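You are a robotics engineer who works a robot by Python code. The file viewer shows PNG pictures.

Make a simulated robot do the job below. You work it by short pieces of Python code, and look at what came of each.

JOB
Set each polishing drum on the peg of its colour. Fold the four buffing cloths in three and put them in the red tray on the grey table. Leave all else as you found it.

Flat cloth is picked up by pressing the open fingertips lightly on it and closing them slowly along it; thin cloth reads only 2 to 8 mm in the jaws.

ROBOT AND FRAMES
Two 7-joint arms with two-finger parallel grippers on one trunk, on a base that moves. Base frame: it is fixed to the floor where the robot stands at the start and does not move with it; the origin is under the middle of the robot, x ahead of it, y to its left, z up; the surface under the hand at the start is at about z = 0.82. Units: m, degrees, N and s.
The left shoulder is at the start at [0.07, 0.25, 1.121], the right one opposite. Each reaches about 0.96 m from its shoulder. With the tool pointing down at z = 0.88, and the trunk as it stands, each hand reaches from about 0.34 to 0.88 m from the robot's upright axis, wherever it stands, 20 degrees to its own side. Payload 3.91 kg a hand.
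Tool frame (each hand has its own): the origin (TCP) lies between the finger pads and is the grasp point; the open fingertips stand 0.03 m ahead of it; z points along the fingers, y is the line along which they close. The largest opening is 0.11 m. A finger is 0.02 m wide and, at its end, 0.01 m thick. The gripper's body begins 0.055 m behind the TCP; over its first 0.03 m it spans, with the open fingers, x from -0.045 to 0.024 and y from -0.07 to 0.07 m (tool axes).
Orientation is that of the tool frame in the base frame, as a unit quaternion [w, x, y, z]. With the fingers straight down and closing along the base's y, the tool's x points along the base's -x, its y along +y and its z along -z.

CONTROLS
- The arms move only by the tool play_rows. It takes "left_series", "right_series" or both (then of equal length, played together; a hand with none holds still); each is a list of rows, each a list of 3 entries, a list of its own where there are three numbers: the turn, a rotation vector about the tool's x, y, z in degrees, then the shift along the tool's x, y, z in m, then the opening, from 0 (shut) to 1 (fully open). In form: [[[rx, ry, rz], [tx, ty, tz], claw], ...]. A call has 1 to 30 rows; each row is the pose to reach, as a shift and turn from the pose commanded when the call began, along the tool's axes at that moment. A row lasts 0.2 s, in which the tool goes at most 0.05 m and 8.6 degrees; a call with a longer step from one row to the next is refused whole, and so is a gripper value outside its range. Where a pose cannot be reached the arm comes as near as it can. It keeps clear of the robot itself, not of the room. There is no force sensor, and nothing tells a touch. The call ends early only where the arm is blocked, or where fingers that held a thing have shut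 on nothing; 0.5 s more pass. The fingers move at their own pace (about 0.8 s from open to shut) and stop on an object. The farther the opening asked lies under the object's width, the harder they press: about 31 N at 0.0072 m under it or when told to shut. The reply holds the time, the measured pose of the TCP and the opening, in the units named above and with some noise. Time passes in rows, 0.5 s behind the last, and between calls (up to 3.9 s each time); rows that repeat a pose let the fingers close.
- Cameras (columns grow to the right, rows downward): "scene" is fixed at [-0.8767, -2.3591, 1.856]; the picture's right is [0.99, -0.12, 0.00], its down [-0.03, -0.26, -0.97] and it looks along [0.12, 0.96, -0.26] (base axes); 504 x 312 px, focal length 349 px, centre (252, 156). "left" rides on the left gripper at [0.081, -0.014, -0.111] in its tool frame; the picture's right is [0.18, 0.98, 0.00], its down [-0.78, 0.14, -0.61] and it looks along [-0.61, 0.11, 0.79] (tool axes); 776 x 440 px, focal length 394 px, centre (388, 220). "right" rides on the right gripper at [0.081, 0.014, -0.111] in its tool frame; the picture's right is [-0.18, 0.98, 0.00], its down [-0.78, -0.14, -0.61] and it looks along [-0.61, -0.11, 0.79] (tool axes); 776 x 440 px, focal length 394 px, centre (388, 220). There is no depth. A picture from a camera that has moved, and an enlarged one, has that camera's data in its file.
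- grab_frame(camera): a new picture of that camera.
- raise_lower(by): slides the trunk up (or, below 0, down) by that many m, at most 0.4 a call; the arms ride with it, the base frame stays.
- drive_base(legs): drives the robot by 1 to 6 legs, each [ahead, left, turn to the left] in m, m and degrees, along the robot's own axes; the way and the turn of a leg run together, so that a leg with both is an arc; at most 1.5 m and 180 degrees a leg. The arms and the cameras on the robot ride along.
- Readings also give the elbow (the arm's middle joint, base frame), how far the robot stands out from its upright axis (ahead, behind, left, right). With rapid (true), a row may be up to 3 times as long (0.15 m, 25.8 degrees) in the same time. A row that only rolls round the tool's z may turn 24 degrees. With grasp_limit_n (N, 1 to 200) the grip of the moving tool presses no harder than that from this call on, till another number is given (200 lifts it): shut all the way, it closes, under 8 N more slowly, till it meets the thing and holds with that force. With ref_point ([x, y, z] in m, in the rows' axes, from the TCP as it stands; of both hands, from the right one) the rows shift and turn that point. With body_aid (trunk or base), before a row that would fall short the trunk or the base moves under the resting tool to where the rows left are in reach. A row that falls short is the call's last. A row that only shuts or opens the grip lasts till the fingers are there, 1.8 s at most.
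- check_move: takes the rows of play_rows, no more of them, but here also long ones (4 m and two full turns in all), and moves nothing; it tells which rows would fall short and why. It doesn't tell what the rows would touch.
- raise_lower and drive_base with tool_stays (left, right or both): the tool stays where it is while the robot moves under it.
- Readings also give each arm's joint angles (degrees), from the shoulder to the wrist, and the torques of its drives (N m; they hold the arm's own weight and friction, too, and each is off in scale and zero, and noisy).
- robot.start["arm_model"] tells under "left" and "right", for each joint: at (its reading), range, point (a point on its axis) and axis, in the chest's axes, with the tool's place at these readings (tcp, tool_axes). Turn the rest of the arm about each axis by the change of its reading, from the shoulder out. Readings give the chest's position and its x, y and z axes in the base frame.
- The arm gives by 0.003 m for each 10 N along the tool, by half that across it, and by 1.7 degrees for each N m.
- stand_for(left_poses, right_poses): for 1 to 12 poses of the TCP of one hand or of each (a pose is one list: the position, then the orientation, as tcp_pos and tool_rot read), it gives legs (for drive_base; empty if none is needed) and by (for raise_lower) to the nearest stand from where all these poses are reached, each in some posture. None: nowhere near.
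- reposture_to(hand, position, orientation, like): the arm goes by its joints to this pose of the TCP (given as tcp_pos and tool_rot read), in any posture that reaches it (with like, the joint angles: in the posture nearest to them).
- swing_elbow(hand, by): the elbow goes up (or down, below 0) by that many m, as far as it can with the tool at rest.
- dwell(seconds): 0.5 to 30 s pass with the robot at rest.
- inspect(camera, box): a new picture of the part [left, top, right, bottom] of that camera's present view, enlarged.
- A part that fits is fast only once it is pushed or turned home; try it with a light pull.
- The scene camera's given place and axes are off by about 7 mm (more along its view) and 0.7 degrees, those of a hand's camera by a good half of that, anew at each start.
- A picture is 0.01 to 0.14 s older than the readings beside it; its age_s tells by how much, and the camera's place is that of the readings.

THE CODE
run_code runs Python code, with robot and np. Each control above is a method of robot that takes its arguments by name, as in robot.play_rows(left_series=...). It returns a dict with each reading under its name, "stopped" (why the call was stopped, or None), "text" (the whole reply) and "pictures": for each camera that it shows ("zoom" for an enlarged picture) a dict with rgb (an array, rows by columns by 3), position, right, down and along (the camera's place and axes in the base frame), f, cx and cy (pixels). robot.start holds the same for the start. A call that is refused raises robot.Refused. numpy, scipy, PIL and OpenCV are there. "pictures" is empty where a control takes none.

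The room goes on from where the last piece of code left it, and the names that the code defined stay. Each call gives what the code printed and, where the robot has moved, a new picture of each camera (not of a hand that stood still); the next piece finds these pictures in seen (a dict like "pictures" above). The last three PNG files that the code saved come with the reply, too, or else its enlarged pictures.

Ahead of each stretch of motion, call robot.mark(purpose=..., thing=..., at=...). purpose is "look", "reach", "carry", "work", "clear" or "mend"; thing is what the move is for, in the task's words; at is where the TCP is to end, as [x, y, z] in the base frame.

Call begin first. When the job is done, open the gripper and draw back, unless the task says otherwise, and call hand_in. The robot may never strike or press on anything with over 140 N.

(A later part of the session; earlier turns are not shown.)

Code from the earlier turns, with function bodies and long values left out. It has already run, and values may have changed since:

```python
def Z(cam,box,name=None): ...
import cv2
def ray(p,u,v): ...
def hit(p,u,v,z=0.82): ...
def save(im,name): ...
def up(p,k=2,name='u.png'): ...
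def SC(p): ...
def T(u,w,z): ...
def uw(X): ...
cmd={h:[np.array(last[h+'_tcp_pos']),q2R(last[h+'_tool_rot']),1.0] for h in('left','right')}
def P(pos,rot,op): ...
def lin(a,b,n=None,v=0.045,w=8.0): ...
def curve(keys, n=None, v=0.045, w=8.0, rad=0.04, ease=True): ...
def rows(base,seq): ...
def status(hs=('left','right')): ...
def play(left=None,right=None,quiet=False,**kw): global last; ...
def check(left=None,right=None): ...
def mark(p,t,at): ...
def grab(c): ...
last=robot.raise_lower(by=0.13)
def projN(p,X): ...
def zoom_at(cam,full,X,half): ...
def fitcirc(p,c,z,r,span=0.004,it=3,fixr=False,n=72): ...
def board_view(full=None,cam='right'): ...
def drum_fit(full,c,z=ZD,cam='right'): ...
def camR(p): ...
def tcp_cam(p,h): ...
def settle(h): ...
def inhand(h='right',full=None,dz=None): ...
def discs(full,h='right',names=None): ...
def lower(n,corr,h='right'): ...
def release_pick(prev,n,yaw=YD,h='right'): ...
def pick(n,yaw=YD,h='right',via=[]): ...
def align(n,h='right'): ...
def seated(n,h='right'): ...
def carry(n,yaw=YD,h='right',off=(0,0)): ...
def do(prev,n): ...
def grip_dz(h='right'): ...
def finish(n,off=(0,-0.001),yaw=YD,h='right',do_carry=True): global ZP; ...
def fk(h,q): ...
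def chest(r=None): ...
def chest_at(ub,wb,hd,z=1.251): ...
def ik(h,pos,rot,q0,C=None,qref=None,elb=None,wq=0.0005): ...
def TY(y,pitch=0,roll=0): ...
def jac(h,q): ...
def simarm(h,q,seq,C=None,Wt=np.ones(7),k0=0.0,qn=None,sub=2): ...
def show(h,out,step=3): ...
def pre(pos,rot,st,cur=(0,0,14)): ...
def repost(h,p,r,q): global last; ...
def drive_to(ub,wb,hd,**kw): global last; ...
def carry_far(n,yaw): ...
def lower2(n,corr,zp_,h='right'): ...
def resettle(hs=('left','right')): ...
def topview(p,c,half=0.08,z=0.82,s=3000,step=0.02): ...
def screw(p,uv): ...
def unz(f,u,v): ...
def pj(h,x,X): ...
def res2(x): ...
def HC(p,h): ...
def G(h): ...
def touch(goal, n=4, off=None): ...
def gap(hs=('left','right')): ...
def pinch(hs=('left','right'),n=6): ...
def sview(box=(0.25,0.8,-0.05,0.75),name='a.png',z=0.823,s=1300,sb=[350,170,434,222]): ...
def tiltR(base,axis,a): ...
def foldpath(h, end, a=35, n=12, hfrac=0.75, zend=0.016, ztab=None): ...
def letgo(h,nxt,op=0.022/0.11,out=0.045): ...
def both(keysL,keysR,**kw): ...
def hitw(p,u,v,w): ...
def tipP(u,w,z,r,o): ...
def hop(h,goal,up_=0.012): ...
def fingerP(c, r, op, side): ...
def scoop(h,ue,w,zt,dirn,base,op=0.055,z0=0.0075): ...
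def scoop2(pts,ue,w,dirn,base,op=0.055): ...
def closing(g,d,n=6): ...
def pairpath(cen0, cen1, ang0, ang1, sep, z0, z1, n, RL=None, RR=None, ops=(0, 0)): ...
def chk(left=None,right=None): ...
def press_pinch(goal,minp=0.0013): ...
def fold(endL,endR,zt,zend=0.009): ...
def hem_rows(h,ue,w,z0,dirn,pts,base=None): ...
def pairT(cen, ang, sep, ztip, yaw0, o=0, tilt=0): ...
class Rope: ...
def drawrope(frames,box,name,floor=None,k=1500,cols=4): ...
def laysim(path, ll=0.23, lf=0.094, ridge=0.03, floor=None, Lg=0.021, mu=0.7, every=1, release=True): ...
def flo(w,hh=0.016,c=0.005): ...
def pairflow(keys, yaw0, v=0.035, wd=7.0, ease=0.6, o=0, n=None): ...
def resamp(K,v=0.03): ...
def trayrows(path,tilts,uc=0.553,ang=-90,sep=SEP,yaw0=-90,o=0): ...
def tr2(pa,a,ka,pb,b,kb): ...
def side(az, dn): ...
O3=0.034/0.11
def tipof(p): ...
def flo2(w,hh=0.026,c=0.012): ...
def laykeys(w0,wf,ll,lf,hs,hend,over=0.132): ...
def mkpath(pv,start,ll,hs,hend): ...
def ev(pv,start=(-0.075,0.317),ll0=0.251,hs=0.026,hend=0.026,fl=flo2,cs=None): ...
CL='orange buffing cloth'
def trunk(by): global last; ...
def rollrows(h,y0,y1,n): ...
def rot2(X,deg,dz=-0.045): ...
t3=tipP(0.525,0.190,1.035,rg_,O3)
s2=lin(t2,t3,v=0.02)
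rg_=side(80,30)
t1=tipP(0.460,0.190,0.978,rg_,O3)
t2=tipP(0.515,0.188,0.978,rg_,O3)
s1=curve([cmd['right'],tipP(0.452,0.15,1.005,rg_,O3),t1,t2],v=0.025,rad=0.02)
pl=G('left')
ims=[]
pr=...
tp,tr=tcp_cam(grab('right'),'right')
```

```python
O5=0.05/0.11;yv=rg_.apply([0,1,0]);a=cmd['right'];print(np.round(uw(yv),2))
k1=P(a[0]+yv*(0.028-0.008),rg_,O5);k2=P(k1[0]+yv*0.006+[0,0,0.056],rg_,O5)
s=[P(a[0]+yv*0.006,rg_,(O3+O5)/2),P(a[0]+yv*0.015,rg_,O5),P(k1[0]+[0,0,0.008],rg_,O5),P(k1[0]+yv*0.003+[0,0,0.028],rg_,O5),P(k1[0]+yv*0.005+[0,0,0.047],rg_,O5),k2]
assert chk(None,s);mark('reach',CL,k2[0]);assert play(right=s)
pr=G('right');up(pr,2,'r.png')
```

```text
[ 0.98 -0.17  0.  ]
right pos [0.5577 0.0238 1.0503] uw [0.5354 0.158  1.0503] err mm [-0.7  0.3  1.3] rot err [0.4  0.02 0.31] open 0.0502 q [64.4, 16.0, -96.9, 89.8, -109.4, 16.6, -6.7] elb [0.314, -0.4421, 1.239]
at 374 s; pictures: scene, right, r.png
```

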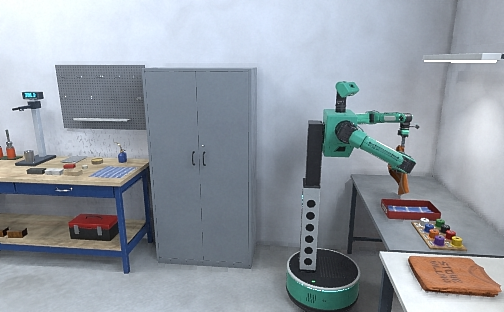

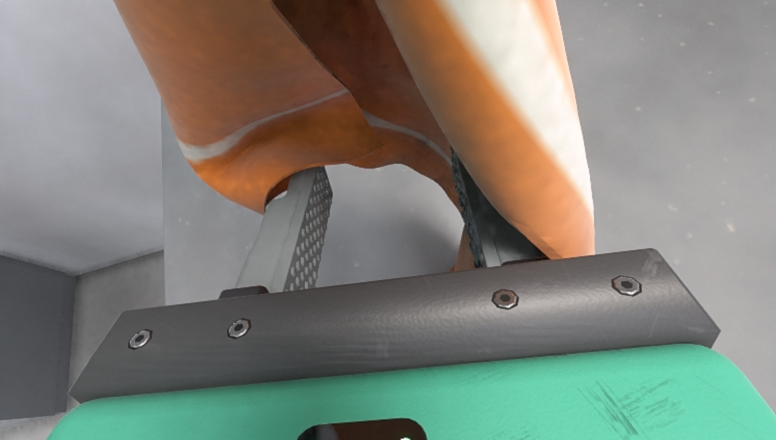

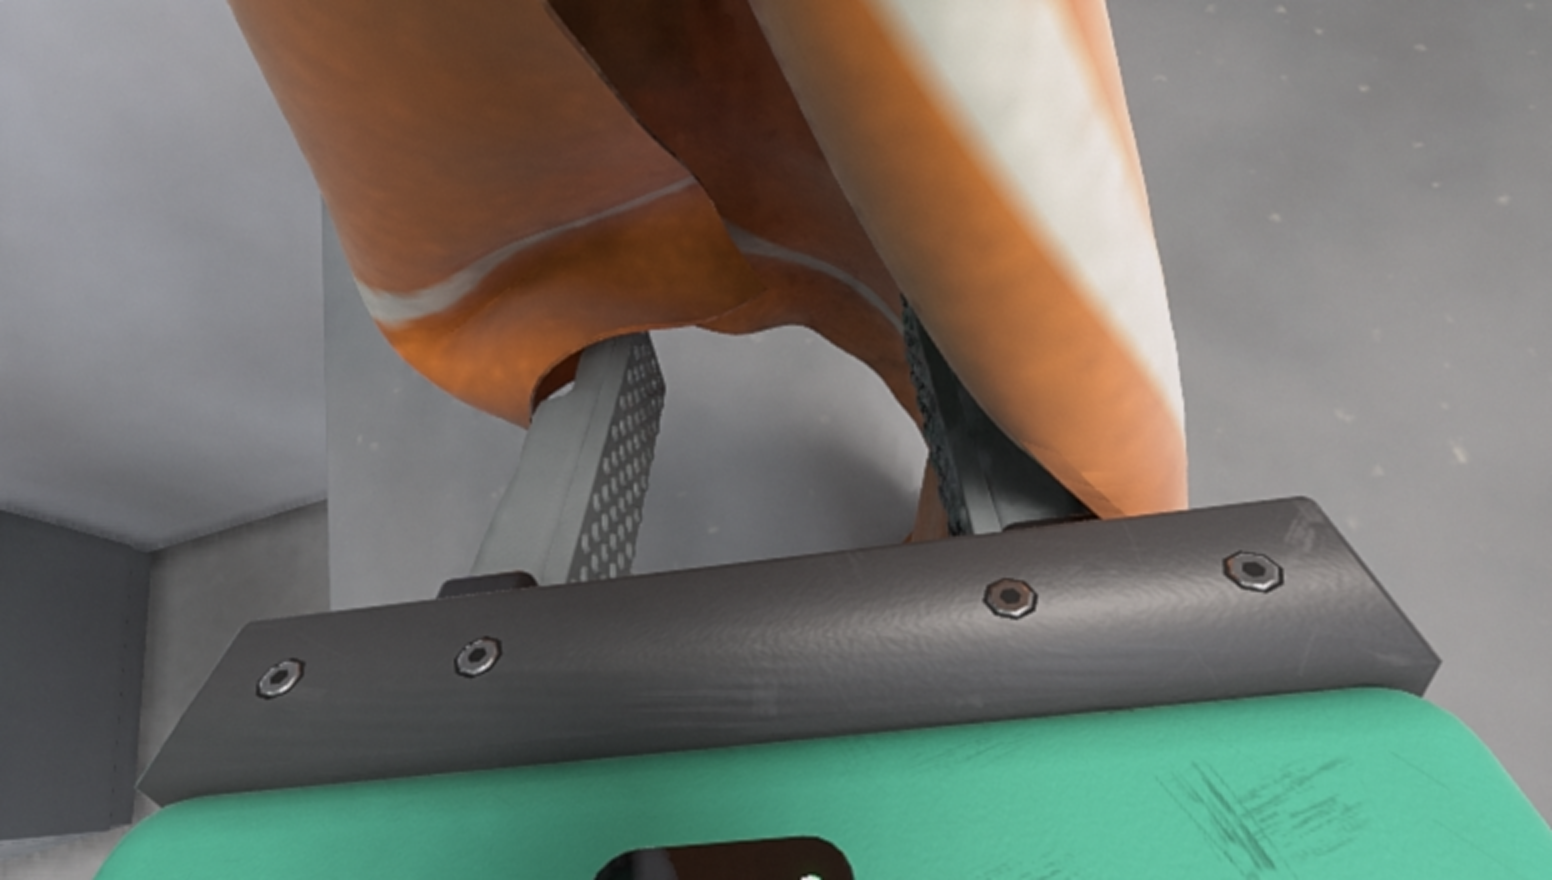

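```python
up(G('right'),1.2,'a.png')
a=cmd['right'];zt_=rg_.apply([0,0,1])
k=P(a[0]-[0,0,0.035]-0.012*zt_-0.004*yv,rg_,O5)
sR=curve([a,k],n=5);sL=rollrows('left',-188,-218,5)
assert chk(sL,sR);mark('mend',CL,k[0]);assert play(left=sL,right=sR,quiet=True)
pr=G('right');up(pr,2,'r.png')
```

```text
at 378 s; pictures: scene, right, left, a.png, r.png
```

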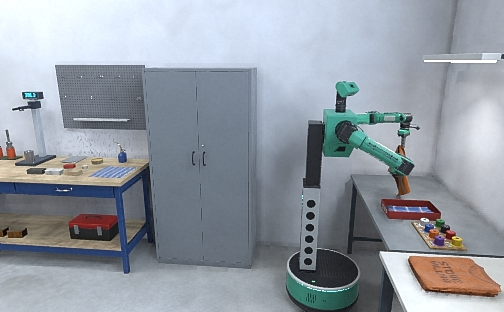

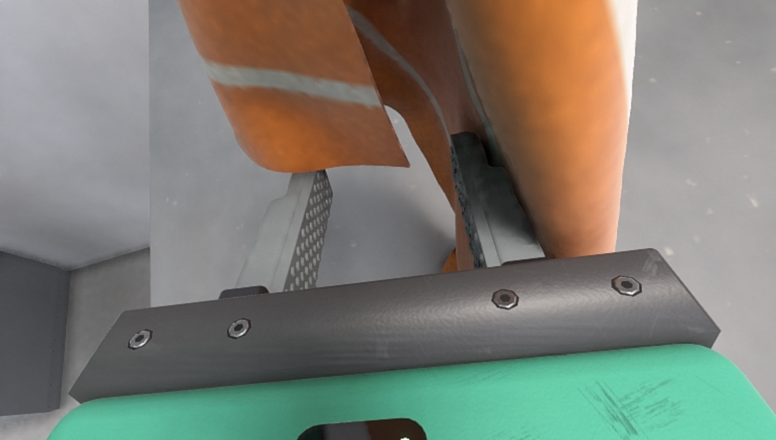

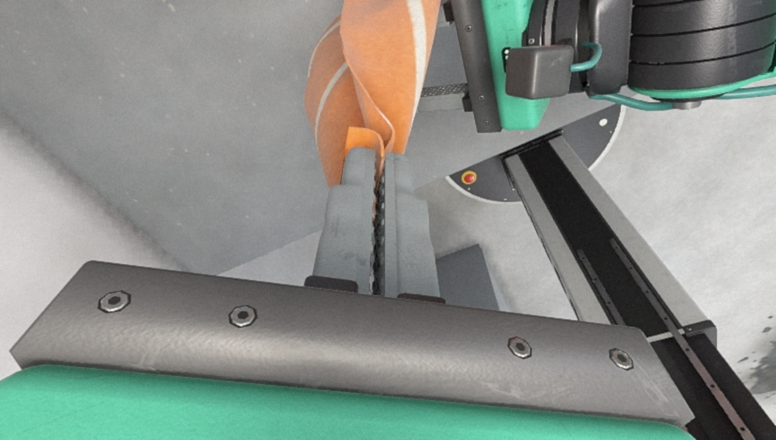

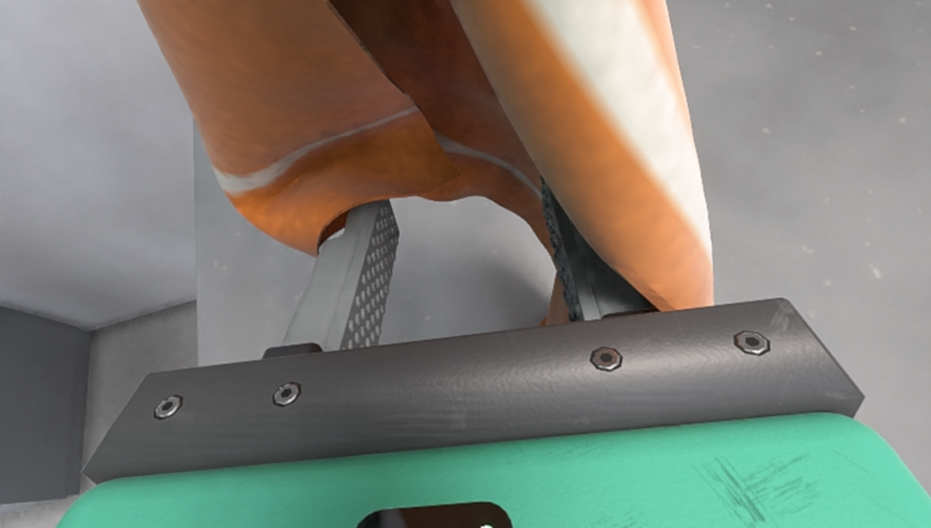

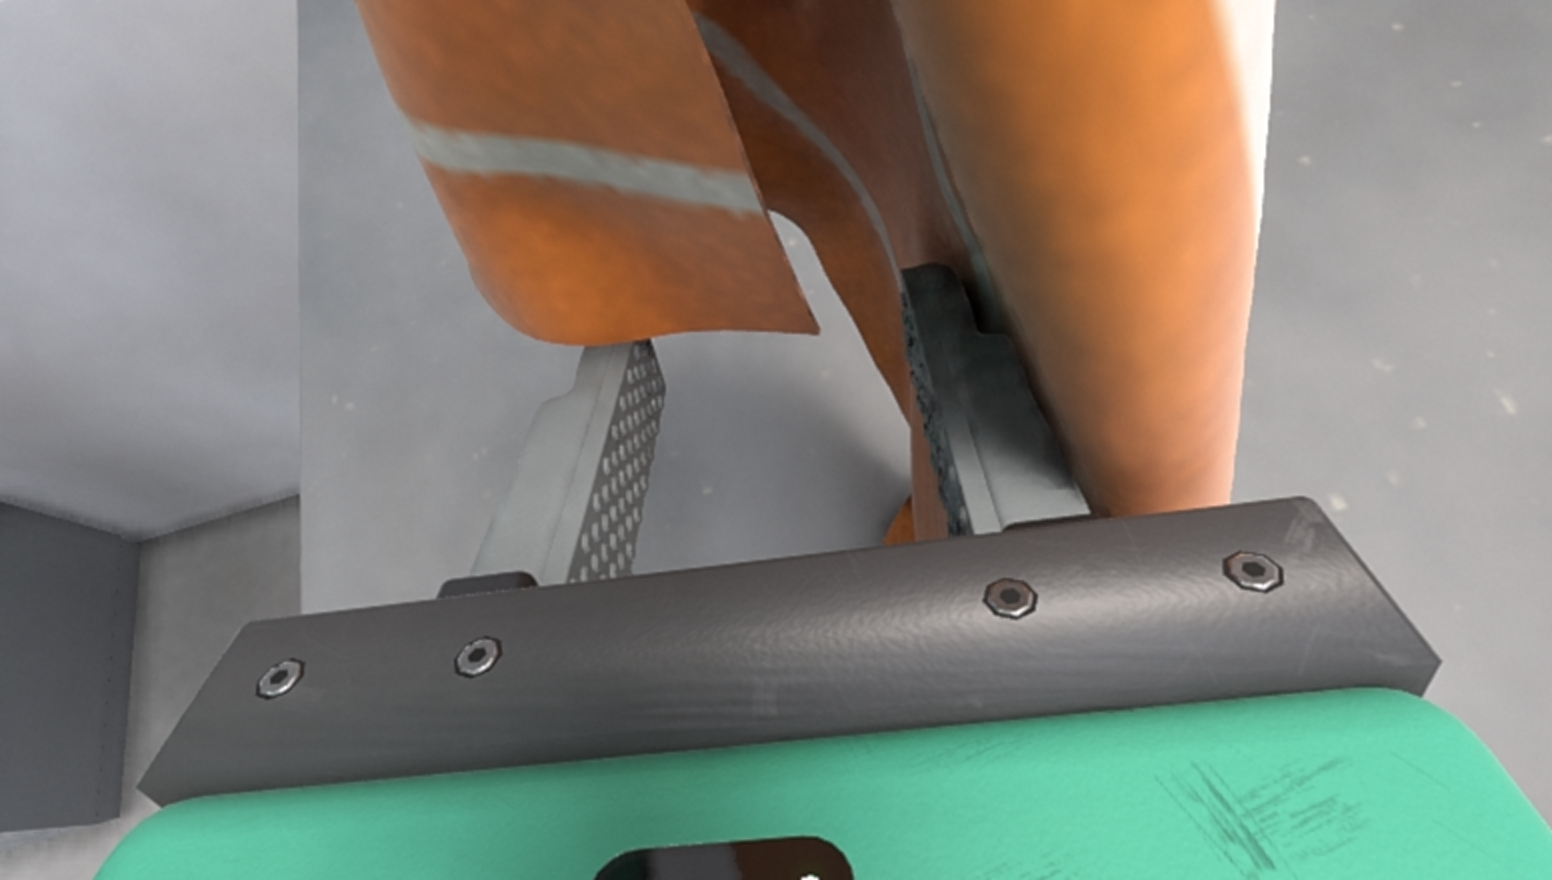

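```python
pr=G('right');up(pr,2,'r.png');up(Z('right',[230,100,430,220]),1.5,'z.png')
tp,tr=tcp_cam(grab('right'),'right');LT=T(*tipof(cmd['left']));print(np.round(uw(tp),3))
def onsph(p,px,Rr):
    o,d=ray(p,*px);d=d/np.linalg.norm(d);b=(o-LT)@d;c=(o-LT)@(o-LT)-Rr**2;return o+(-b+np.sqrt(b*b-c))*d
for nm,px,Rr in(('corner',(409,166),0.207),('s3',(376,96),0.163),('l1',(360,165),0.208),('l2',(310,171),0.211),('l3',(265,168),0.215),('l4',(237,135),0.222)):
    X=onsph(pr,px,Rr);print(nm,np.round(uw(X),3),np.round(rg_.inv().apply(X-tp),3))
```

```text
[0.53  0.149 1.021]
corner [0.542 0.166 1.017] [0.006 0.009 0.018]
s3 [0.537 0.164 1.062] [ 0.043  0.004 -0.007]
l1 [0.524 0.172 1.018] [ 0.008 -0.01   0.02 ]
l2 [0.505 0.176 1.018] [ 0.009 -0.029  0.02 ]
l3 [0.488 0.183 1.019] [ 0.011 -0.048  0.024]
l4 [0.477 0.205 1.017] [ 0.02  -0.062  0.041]
at 378 s; pictures: r.png, z.png
```

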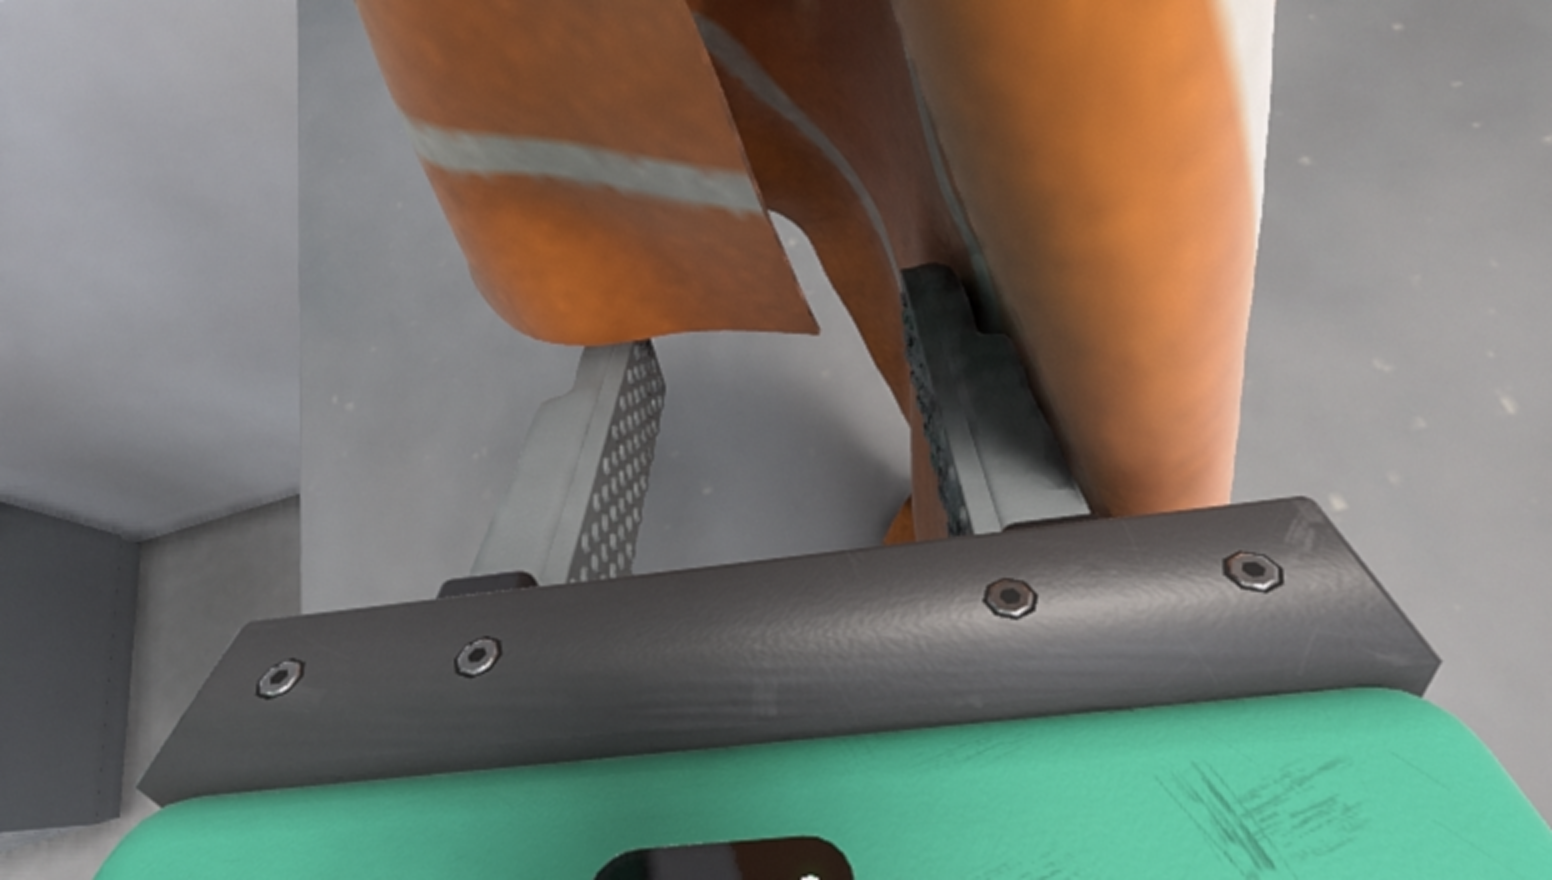

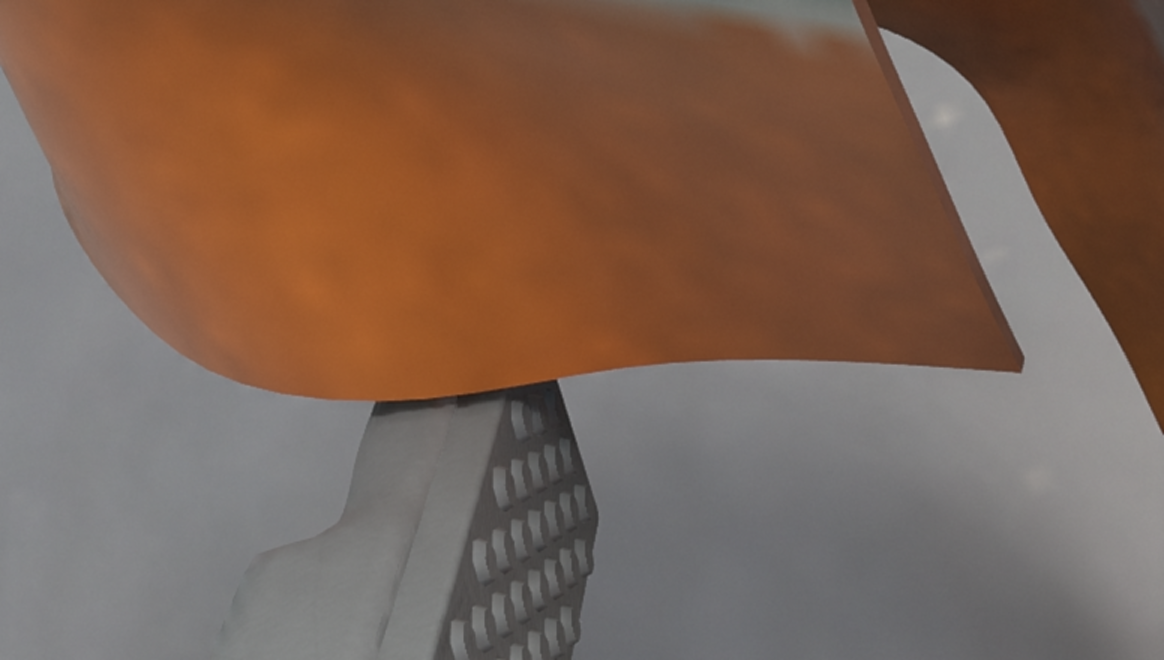

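```python
a=cmd['right'];k=P(a[0]-[0,0,0.022],rg_,O5)
assert play(right=lin(a,k,n=2),quiet=True)
up(G('right'),1.2,'a.png')
```

```text
at 379 s; pictures: scene, right, a.png
```

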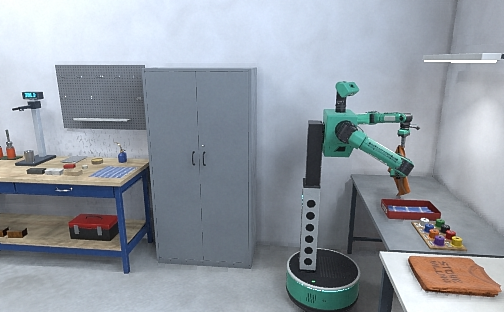

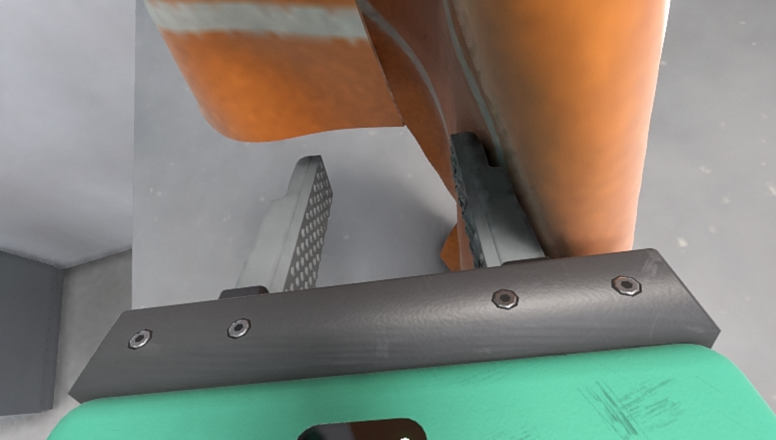

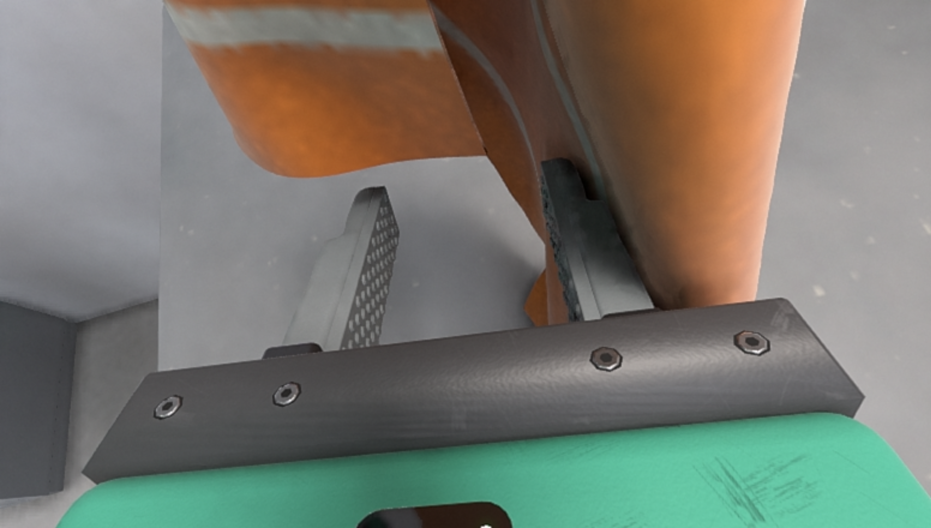

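```python
pr=G('right');up(pr,2,'r.png');tp,tr=tcp_cam(grab('right'),'right');print(np.round(uw(tp),3))
```

```text
[0.531 0.149 0.999]
at 382 s; pictures: r.png
```

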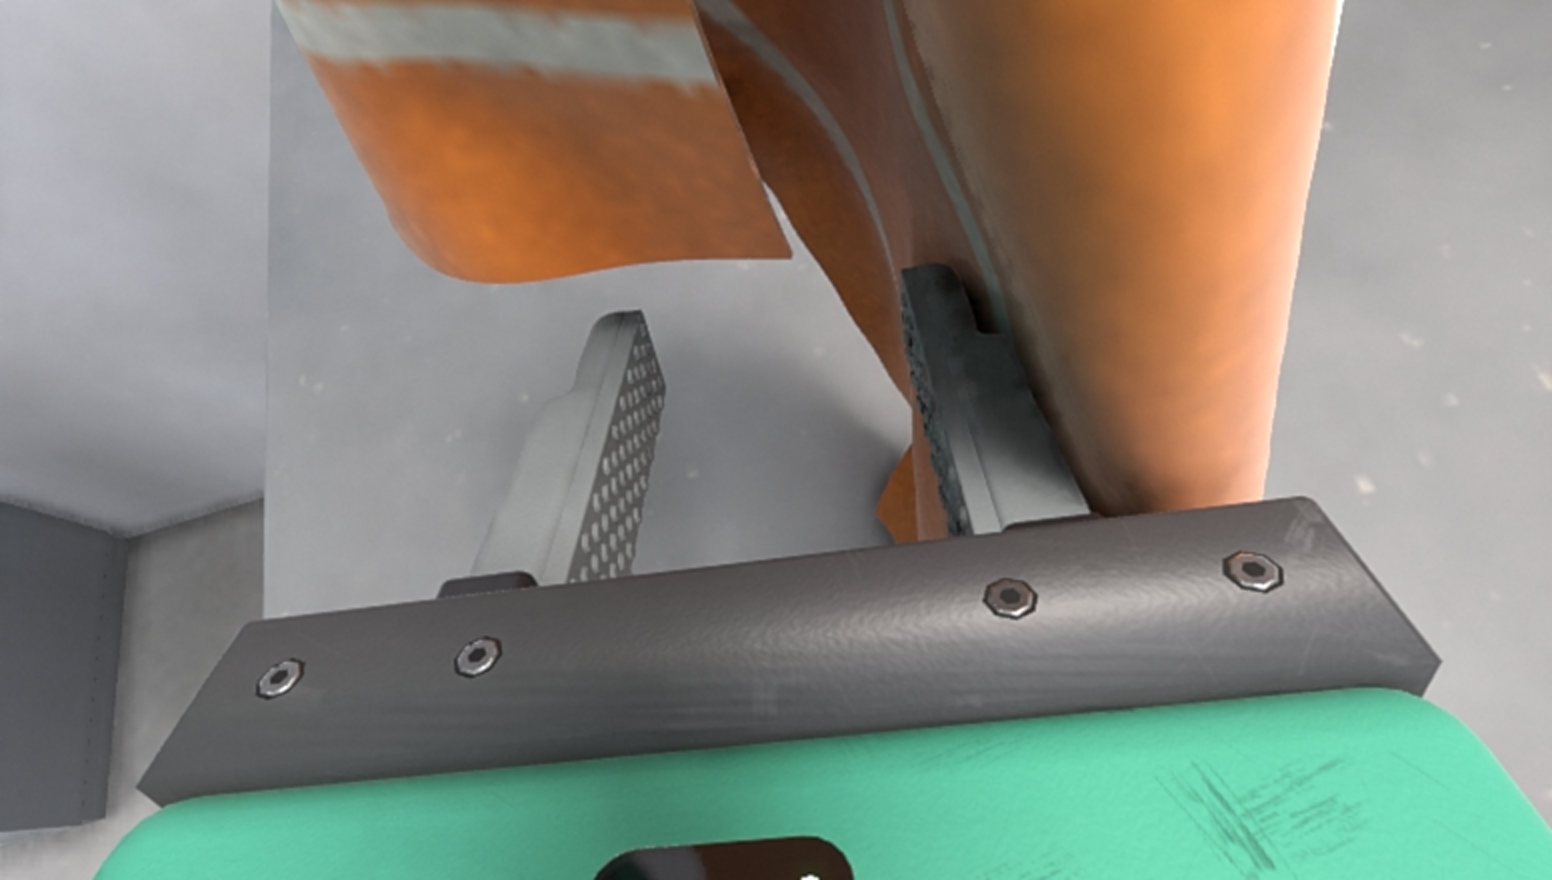

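```python
ps=SC(Z('scene',[370,145,440,205]));up(ps,2.5,'s.png')
aL=cmd['left'];aR=cmd['right']
kL=[aL,P(aL[0]+T(-0.02,0.0,-0.04),aL[1],0),P(aL[0]+T(-0.085,0.02,-0.105),TY(-208),0)]
r2=side(78,33)
kR=[aR,P(aR[0]+T(-0.02,0,-0.035),rg_,O5),P(T(0.44,0.11,0.965),r2,O3),P(T(0.41,0.08,0.995),r2,O3)]
sL,sR=both(kL,kR,v=0.025)
show('right',simarm('right',last['right_joint angles'],sR+lin(sR[-1],P(T(0.43,0.19,0.935),r2,O3))),3);show('left',simarm('left',last['left_joint angles'],sL),5);print(chk(sL,sR))
```

```text
r 0 [  60   15 -101   85 -105   11  -14] elb [ 0.4  -0.35  1.21] err 0.0
  r 3 [  48   21  -90   94 -128   20   -3] elb [ 0.34 -0.38  1.15] err 0.0
  r 6 [  41   28  -85  107 -139   28    3] elb [ 0.3  -0.43  1.14] err 0.0
  r 9 [  39   17  -85   96 -142   27    3] elb [ 0.31 -0.36  1.11] err 0.0
  r 10 [  39   12  -86   89 -141   25    2] elb [ 0.31 -0.32  1.1 ] err 0.0
  l 0 [  85   42  -80  108   88  -98 -153] elb [0.37 0.49 1.38] err 0.0
  l 5 [  78   48  -83  119   81  -92 -141] elb [0.34 0.53 1.35] err 0.0
  l 7 [  75   50  -84  122   79  -90 -137] elb [0.33 0.53 1.34] err 0.0
True
at 382 s; pictures: scene, s.png
```

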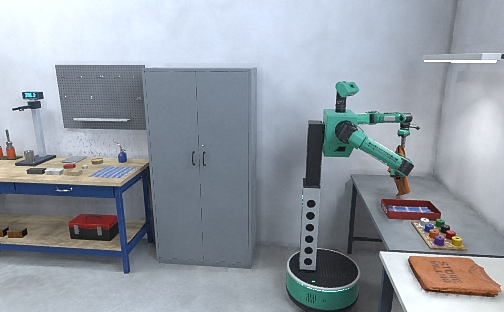

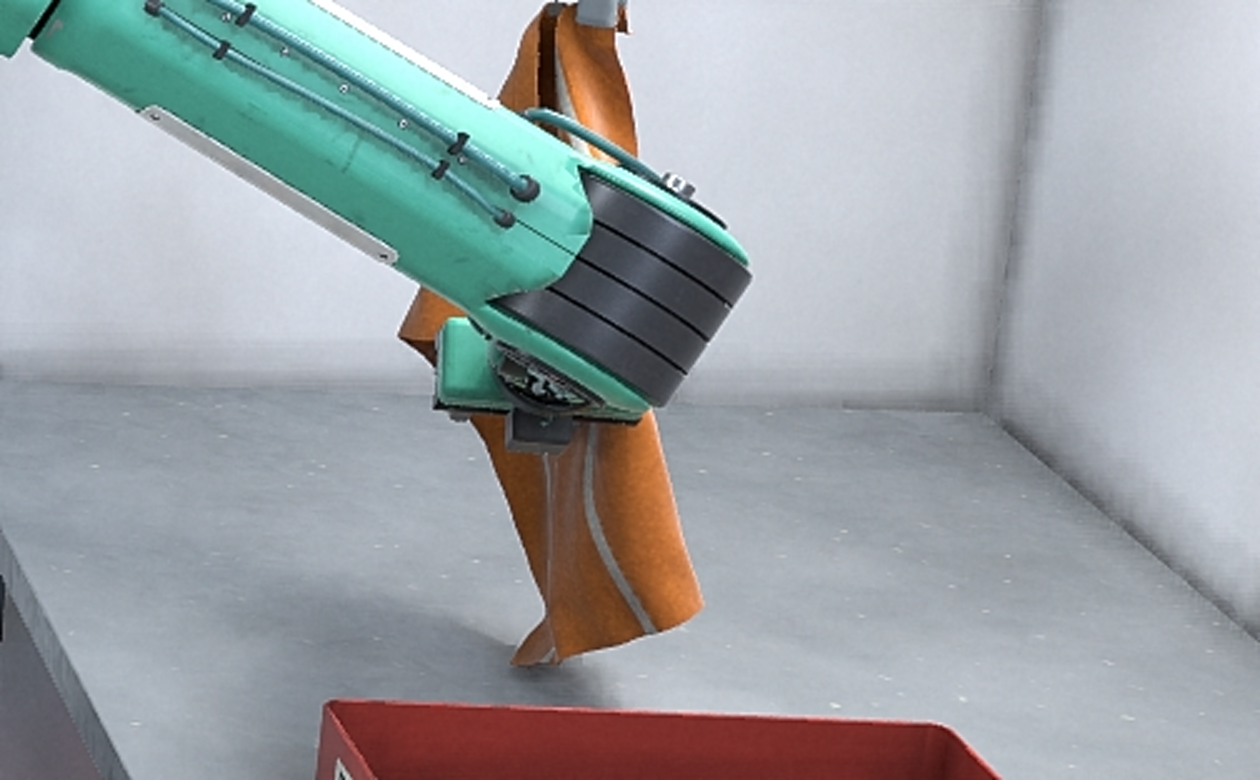

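```python
kR=[aR,P(aR[0]+T(-0.018,-0.022,-0.04),rg_,O5),P(T(0.45,0.09,0.965),r2,O3),P(T(0.41,0.075,0.995),r2,O3)]
sL,sR=both(kL,kR,v=0.022);assert chk(sL,sR)
mark('mend',CL,sL[-1][0]);assert play(left=sL,right=sR)
pp=resettle(['right']);pr=HC(pp['right'],'right');pl=G('left');up(pr,2,'r.png');up(pl,1.5,'l.png');ps=SC(Z('scene',[365,155,435,212]));up(ps,2.5,'s.png')
```

```text
left pos [0.4973 0.0717 1.151 ] uw [0.4652 0.1899 1.151 ] err mm [ 0.1 -0.4  1.9] rot err [-0.17  0.19 -0.31] open 0.0023 q [75.9, 50.5, -84.8, 122.2, 79.4, -89.8, -136.9] elb [0.444, 0.44, 1.347]
right pos [ 0.4147 -0.0257  0.9961] uw [0.4086 0.0754 0.9961] err mm [-1.3  0.7  1.1] rot err [ 0.15 -0.15 -0.02] open 0.0353 q [39.4, 29.5, -83.4, 110.2, -140.0, 29.7, 2.7] elb [0.175, -0.4979, 1.1359]
right settled err mm [-0.6  0.7  0.8] rot [ 0.2  -0.09  0.09]
at 387 s; pictures: scene, right, left, r.png, l.png, s.png
```

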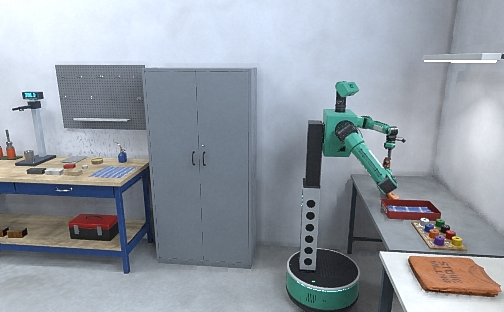

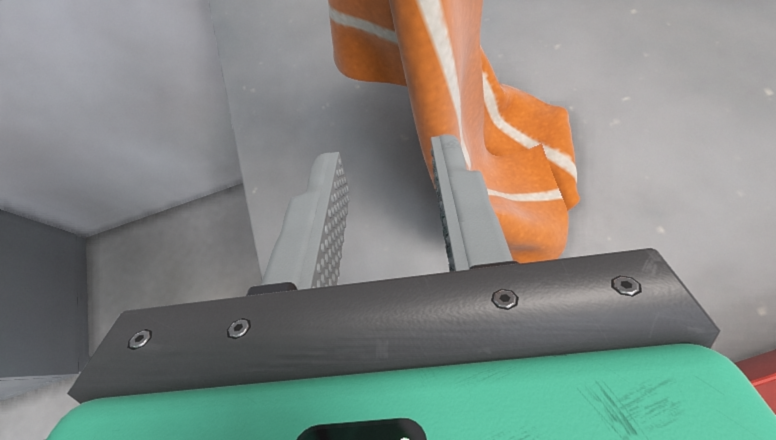

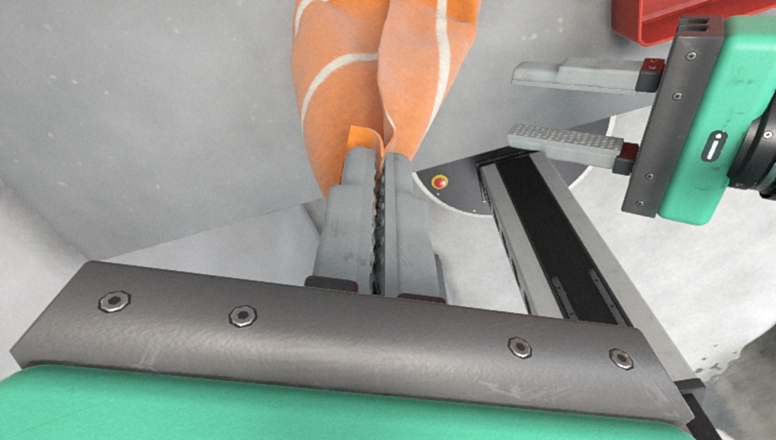

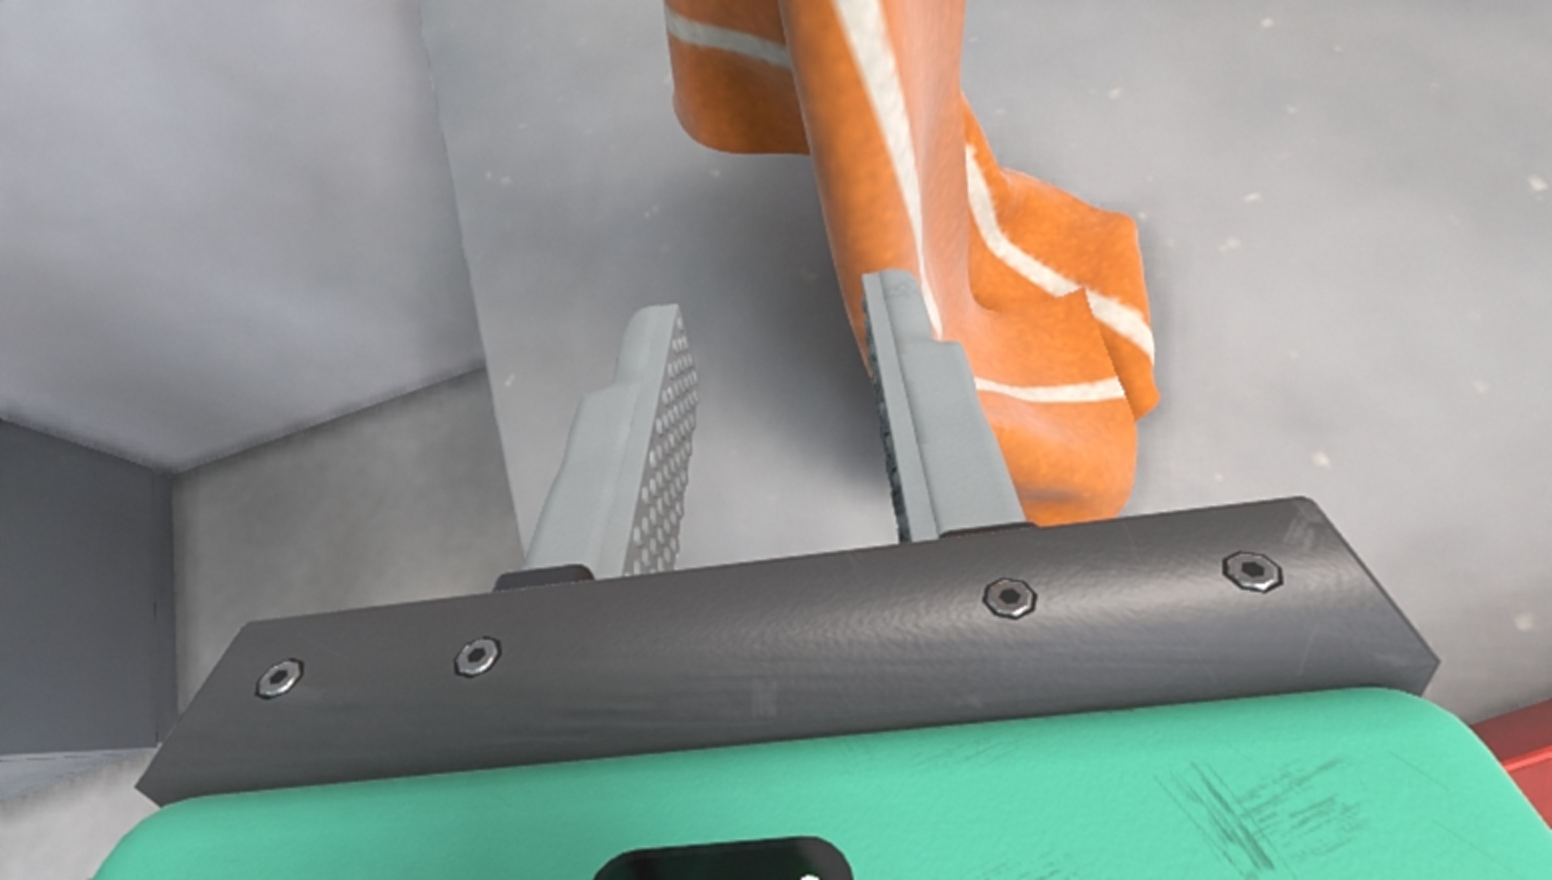

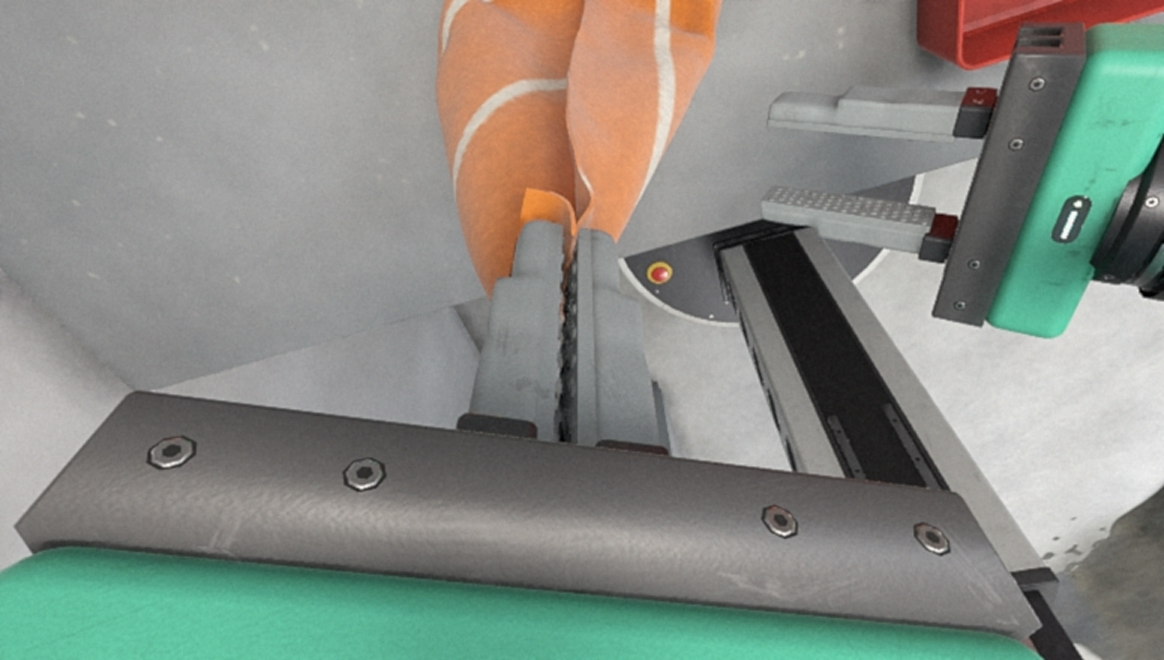

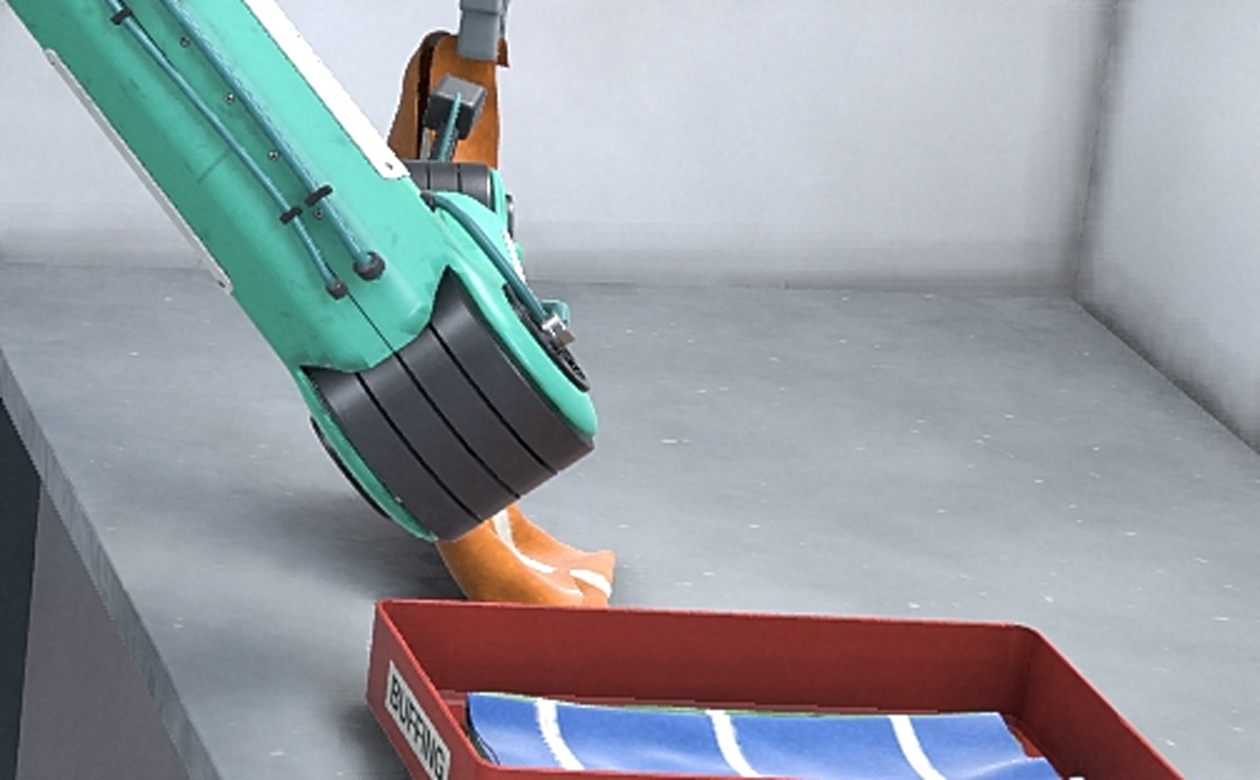

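```python
aL=cmd['left']
s=curve([aL,P(T(0.50,0.185,1.23),TY(-195),0),P(T(0.53,0.19,1.287),TY(-175),0)],v=0.035)
a=s[-1];n=12;wt=np.ones(n);wt[[0,-1]]=0.45;wt[[1,-2]]=0.85;wt[-1]=0.3;wt[-2]=0.65
s2=[P(a[0],TY(-175+175*t),0) for t in np.cumsum(wt)/wt.sum()]
assert chk(s+s2);mark('mend',CL,a[0]);assert play(left=s+s2[:5],quiet=True)
rA=G('right');assert play(left=s2[5:])
up(rA,1.2,'a.png');pr=G('right');pl=G('left');up(pr,2,'r.png');up(pl,1.5,'l.png')
```

```text
left hand would fall short: row 16, 17, 18 (row 16: joint 7 at its end (1 is at the shoulder); short by 0.0 m and 139.0 degrees; another posture of the arm reaches the last pose; with body_aid the robot looks for a place from which the rows are in reach)
Traceback (most recent call last):
  File "code168", line 6, in <module>
    assert chk(s+s2);mark('mend',CL,a[0]);assert play(left=s+s2[:5],quiet=True)
           ~~~^^^^^^
AssertionError
at 387 s; pictures: scene
```

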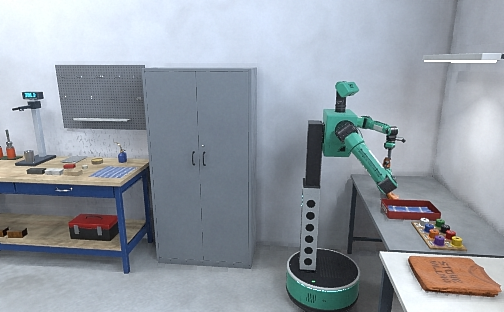

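```python
assert chk(s+s2[:5]);mark('mend',CL,a[0]);assert play(left=s+s2[:5],quiet=True)
rA=G('right');assert chk(s2[5:]);assert play(left=s2[5:])
up(rA,1.2,'a.png');pr=G('right');pl=G('left');up(pr,2,'r.png');up(pl,1.5,'l.png')
```

```text
left pos [0.5608 0.0562 1.2892] uw [0.5305 0.1902 1.2892] err mm [0.6 0.1 2.2] rot err [-0.07  0.36 -0.25] open 0.0023 q [91.3, 45.9, -80.5, 110.5, 94.7, -99.4, 64.9] elb [0.468, 0.4111, 1.4188]
at 394 s; pictures: scene, left, a.png, r.png, l.png
```

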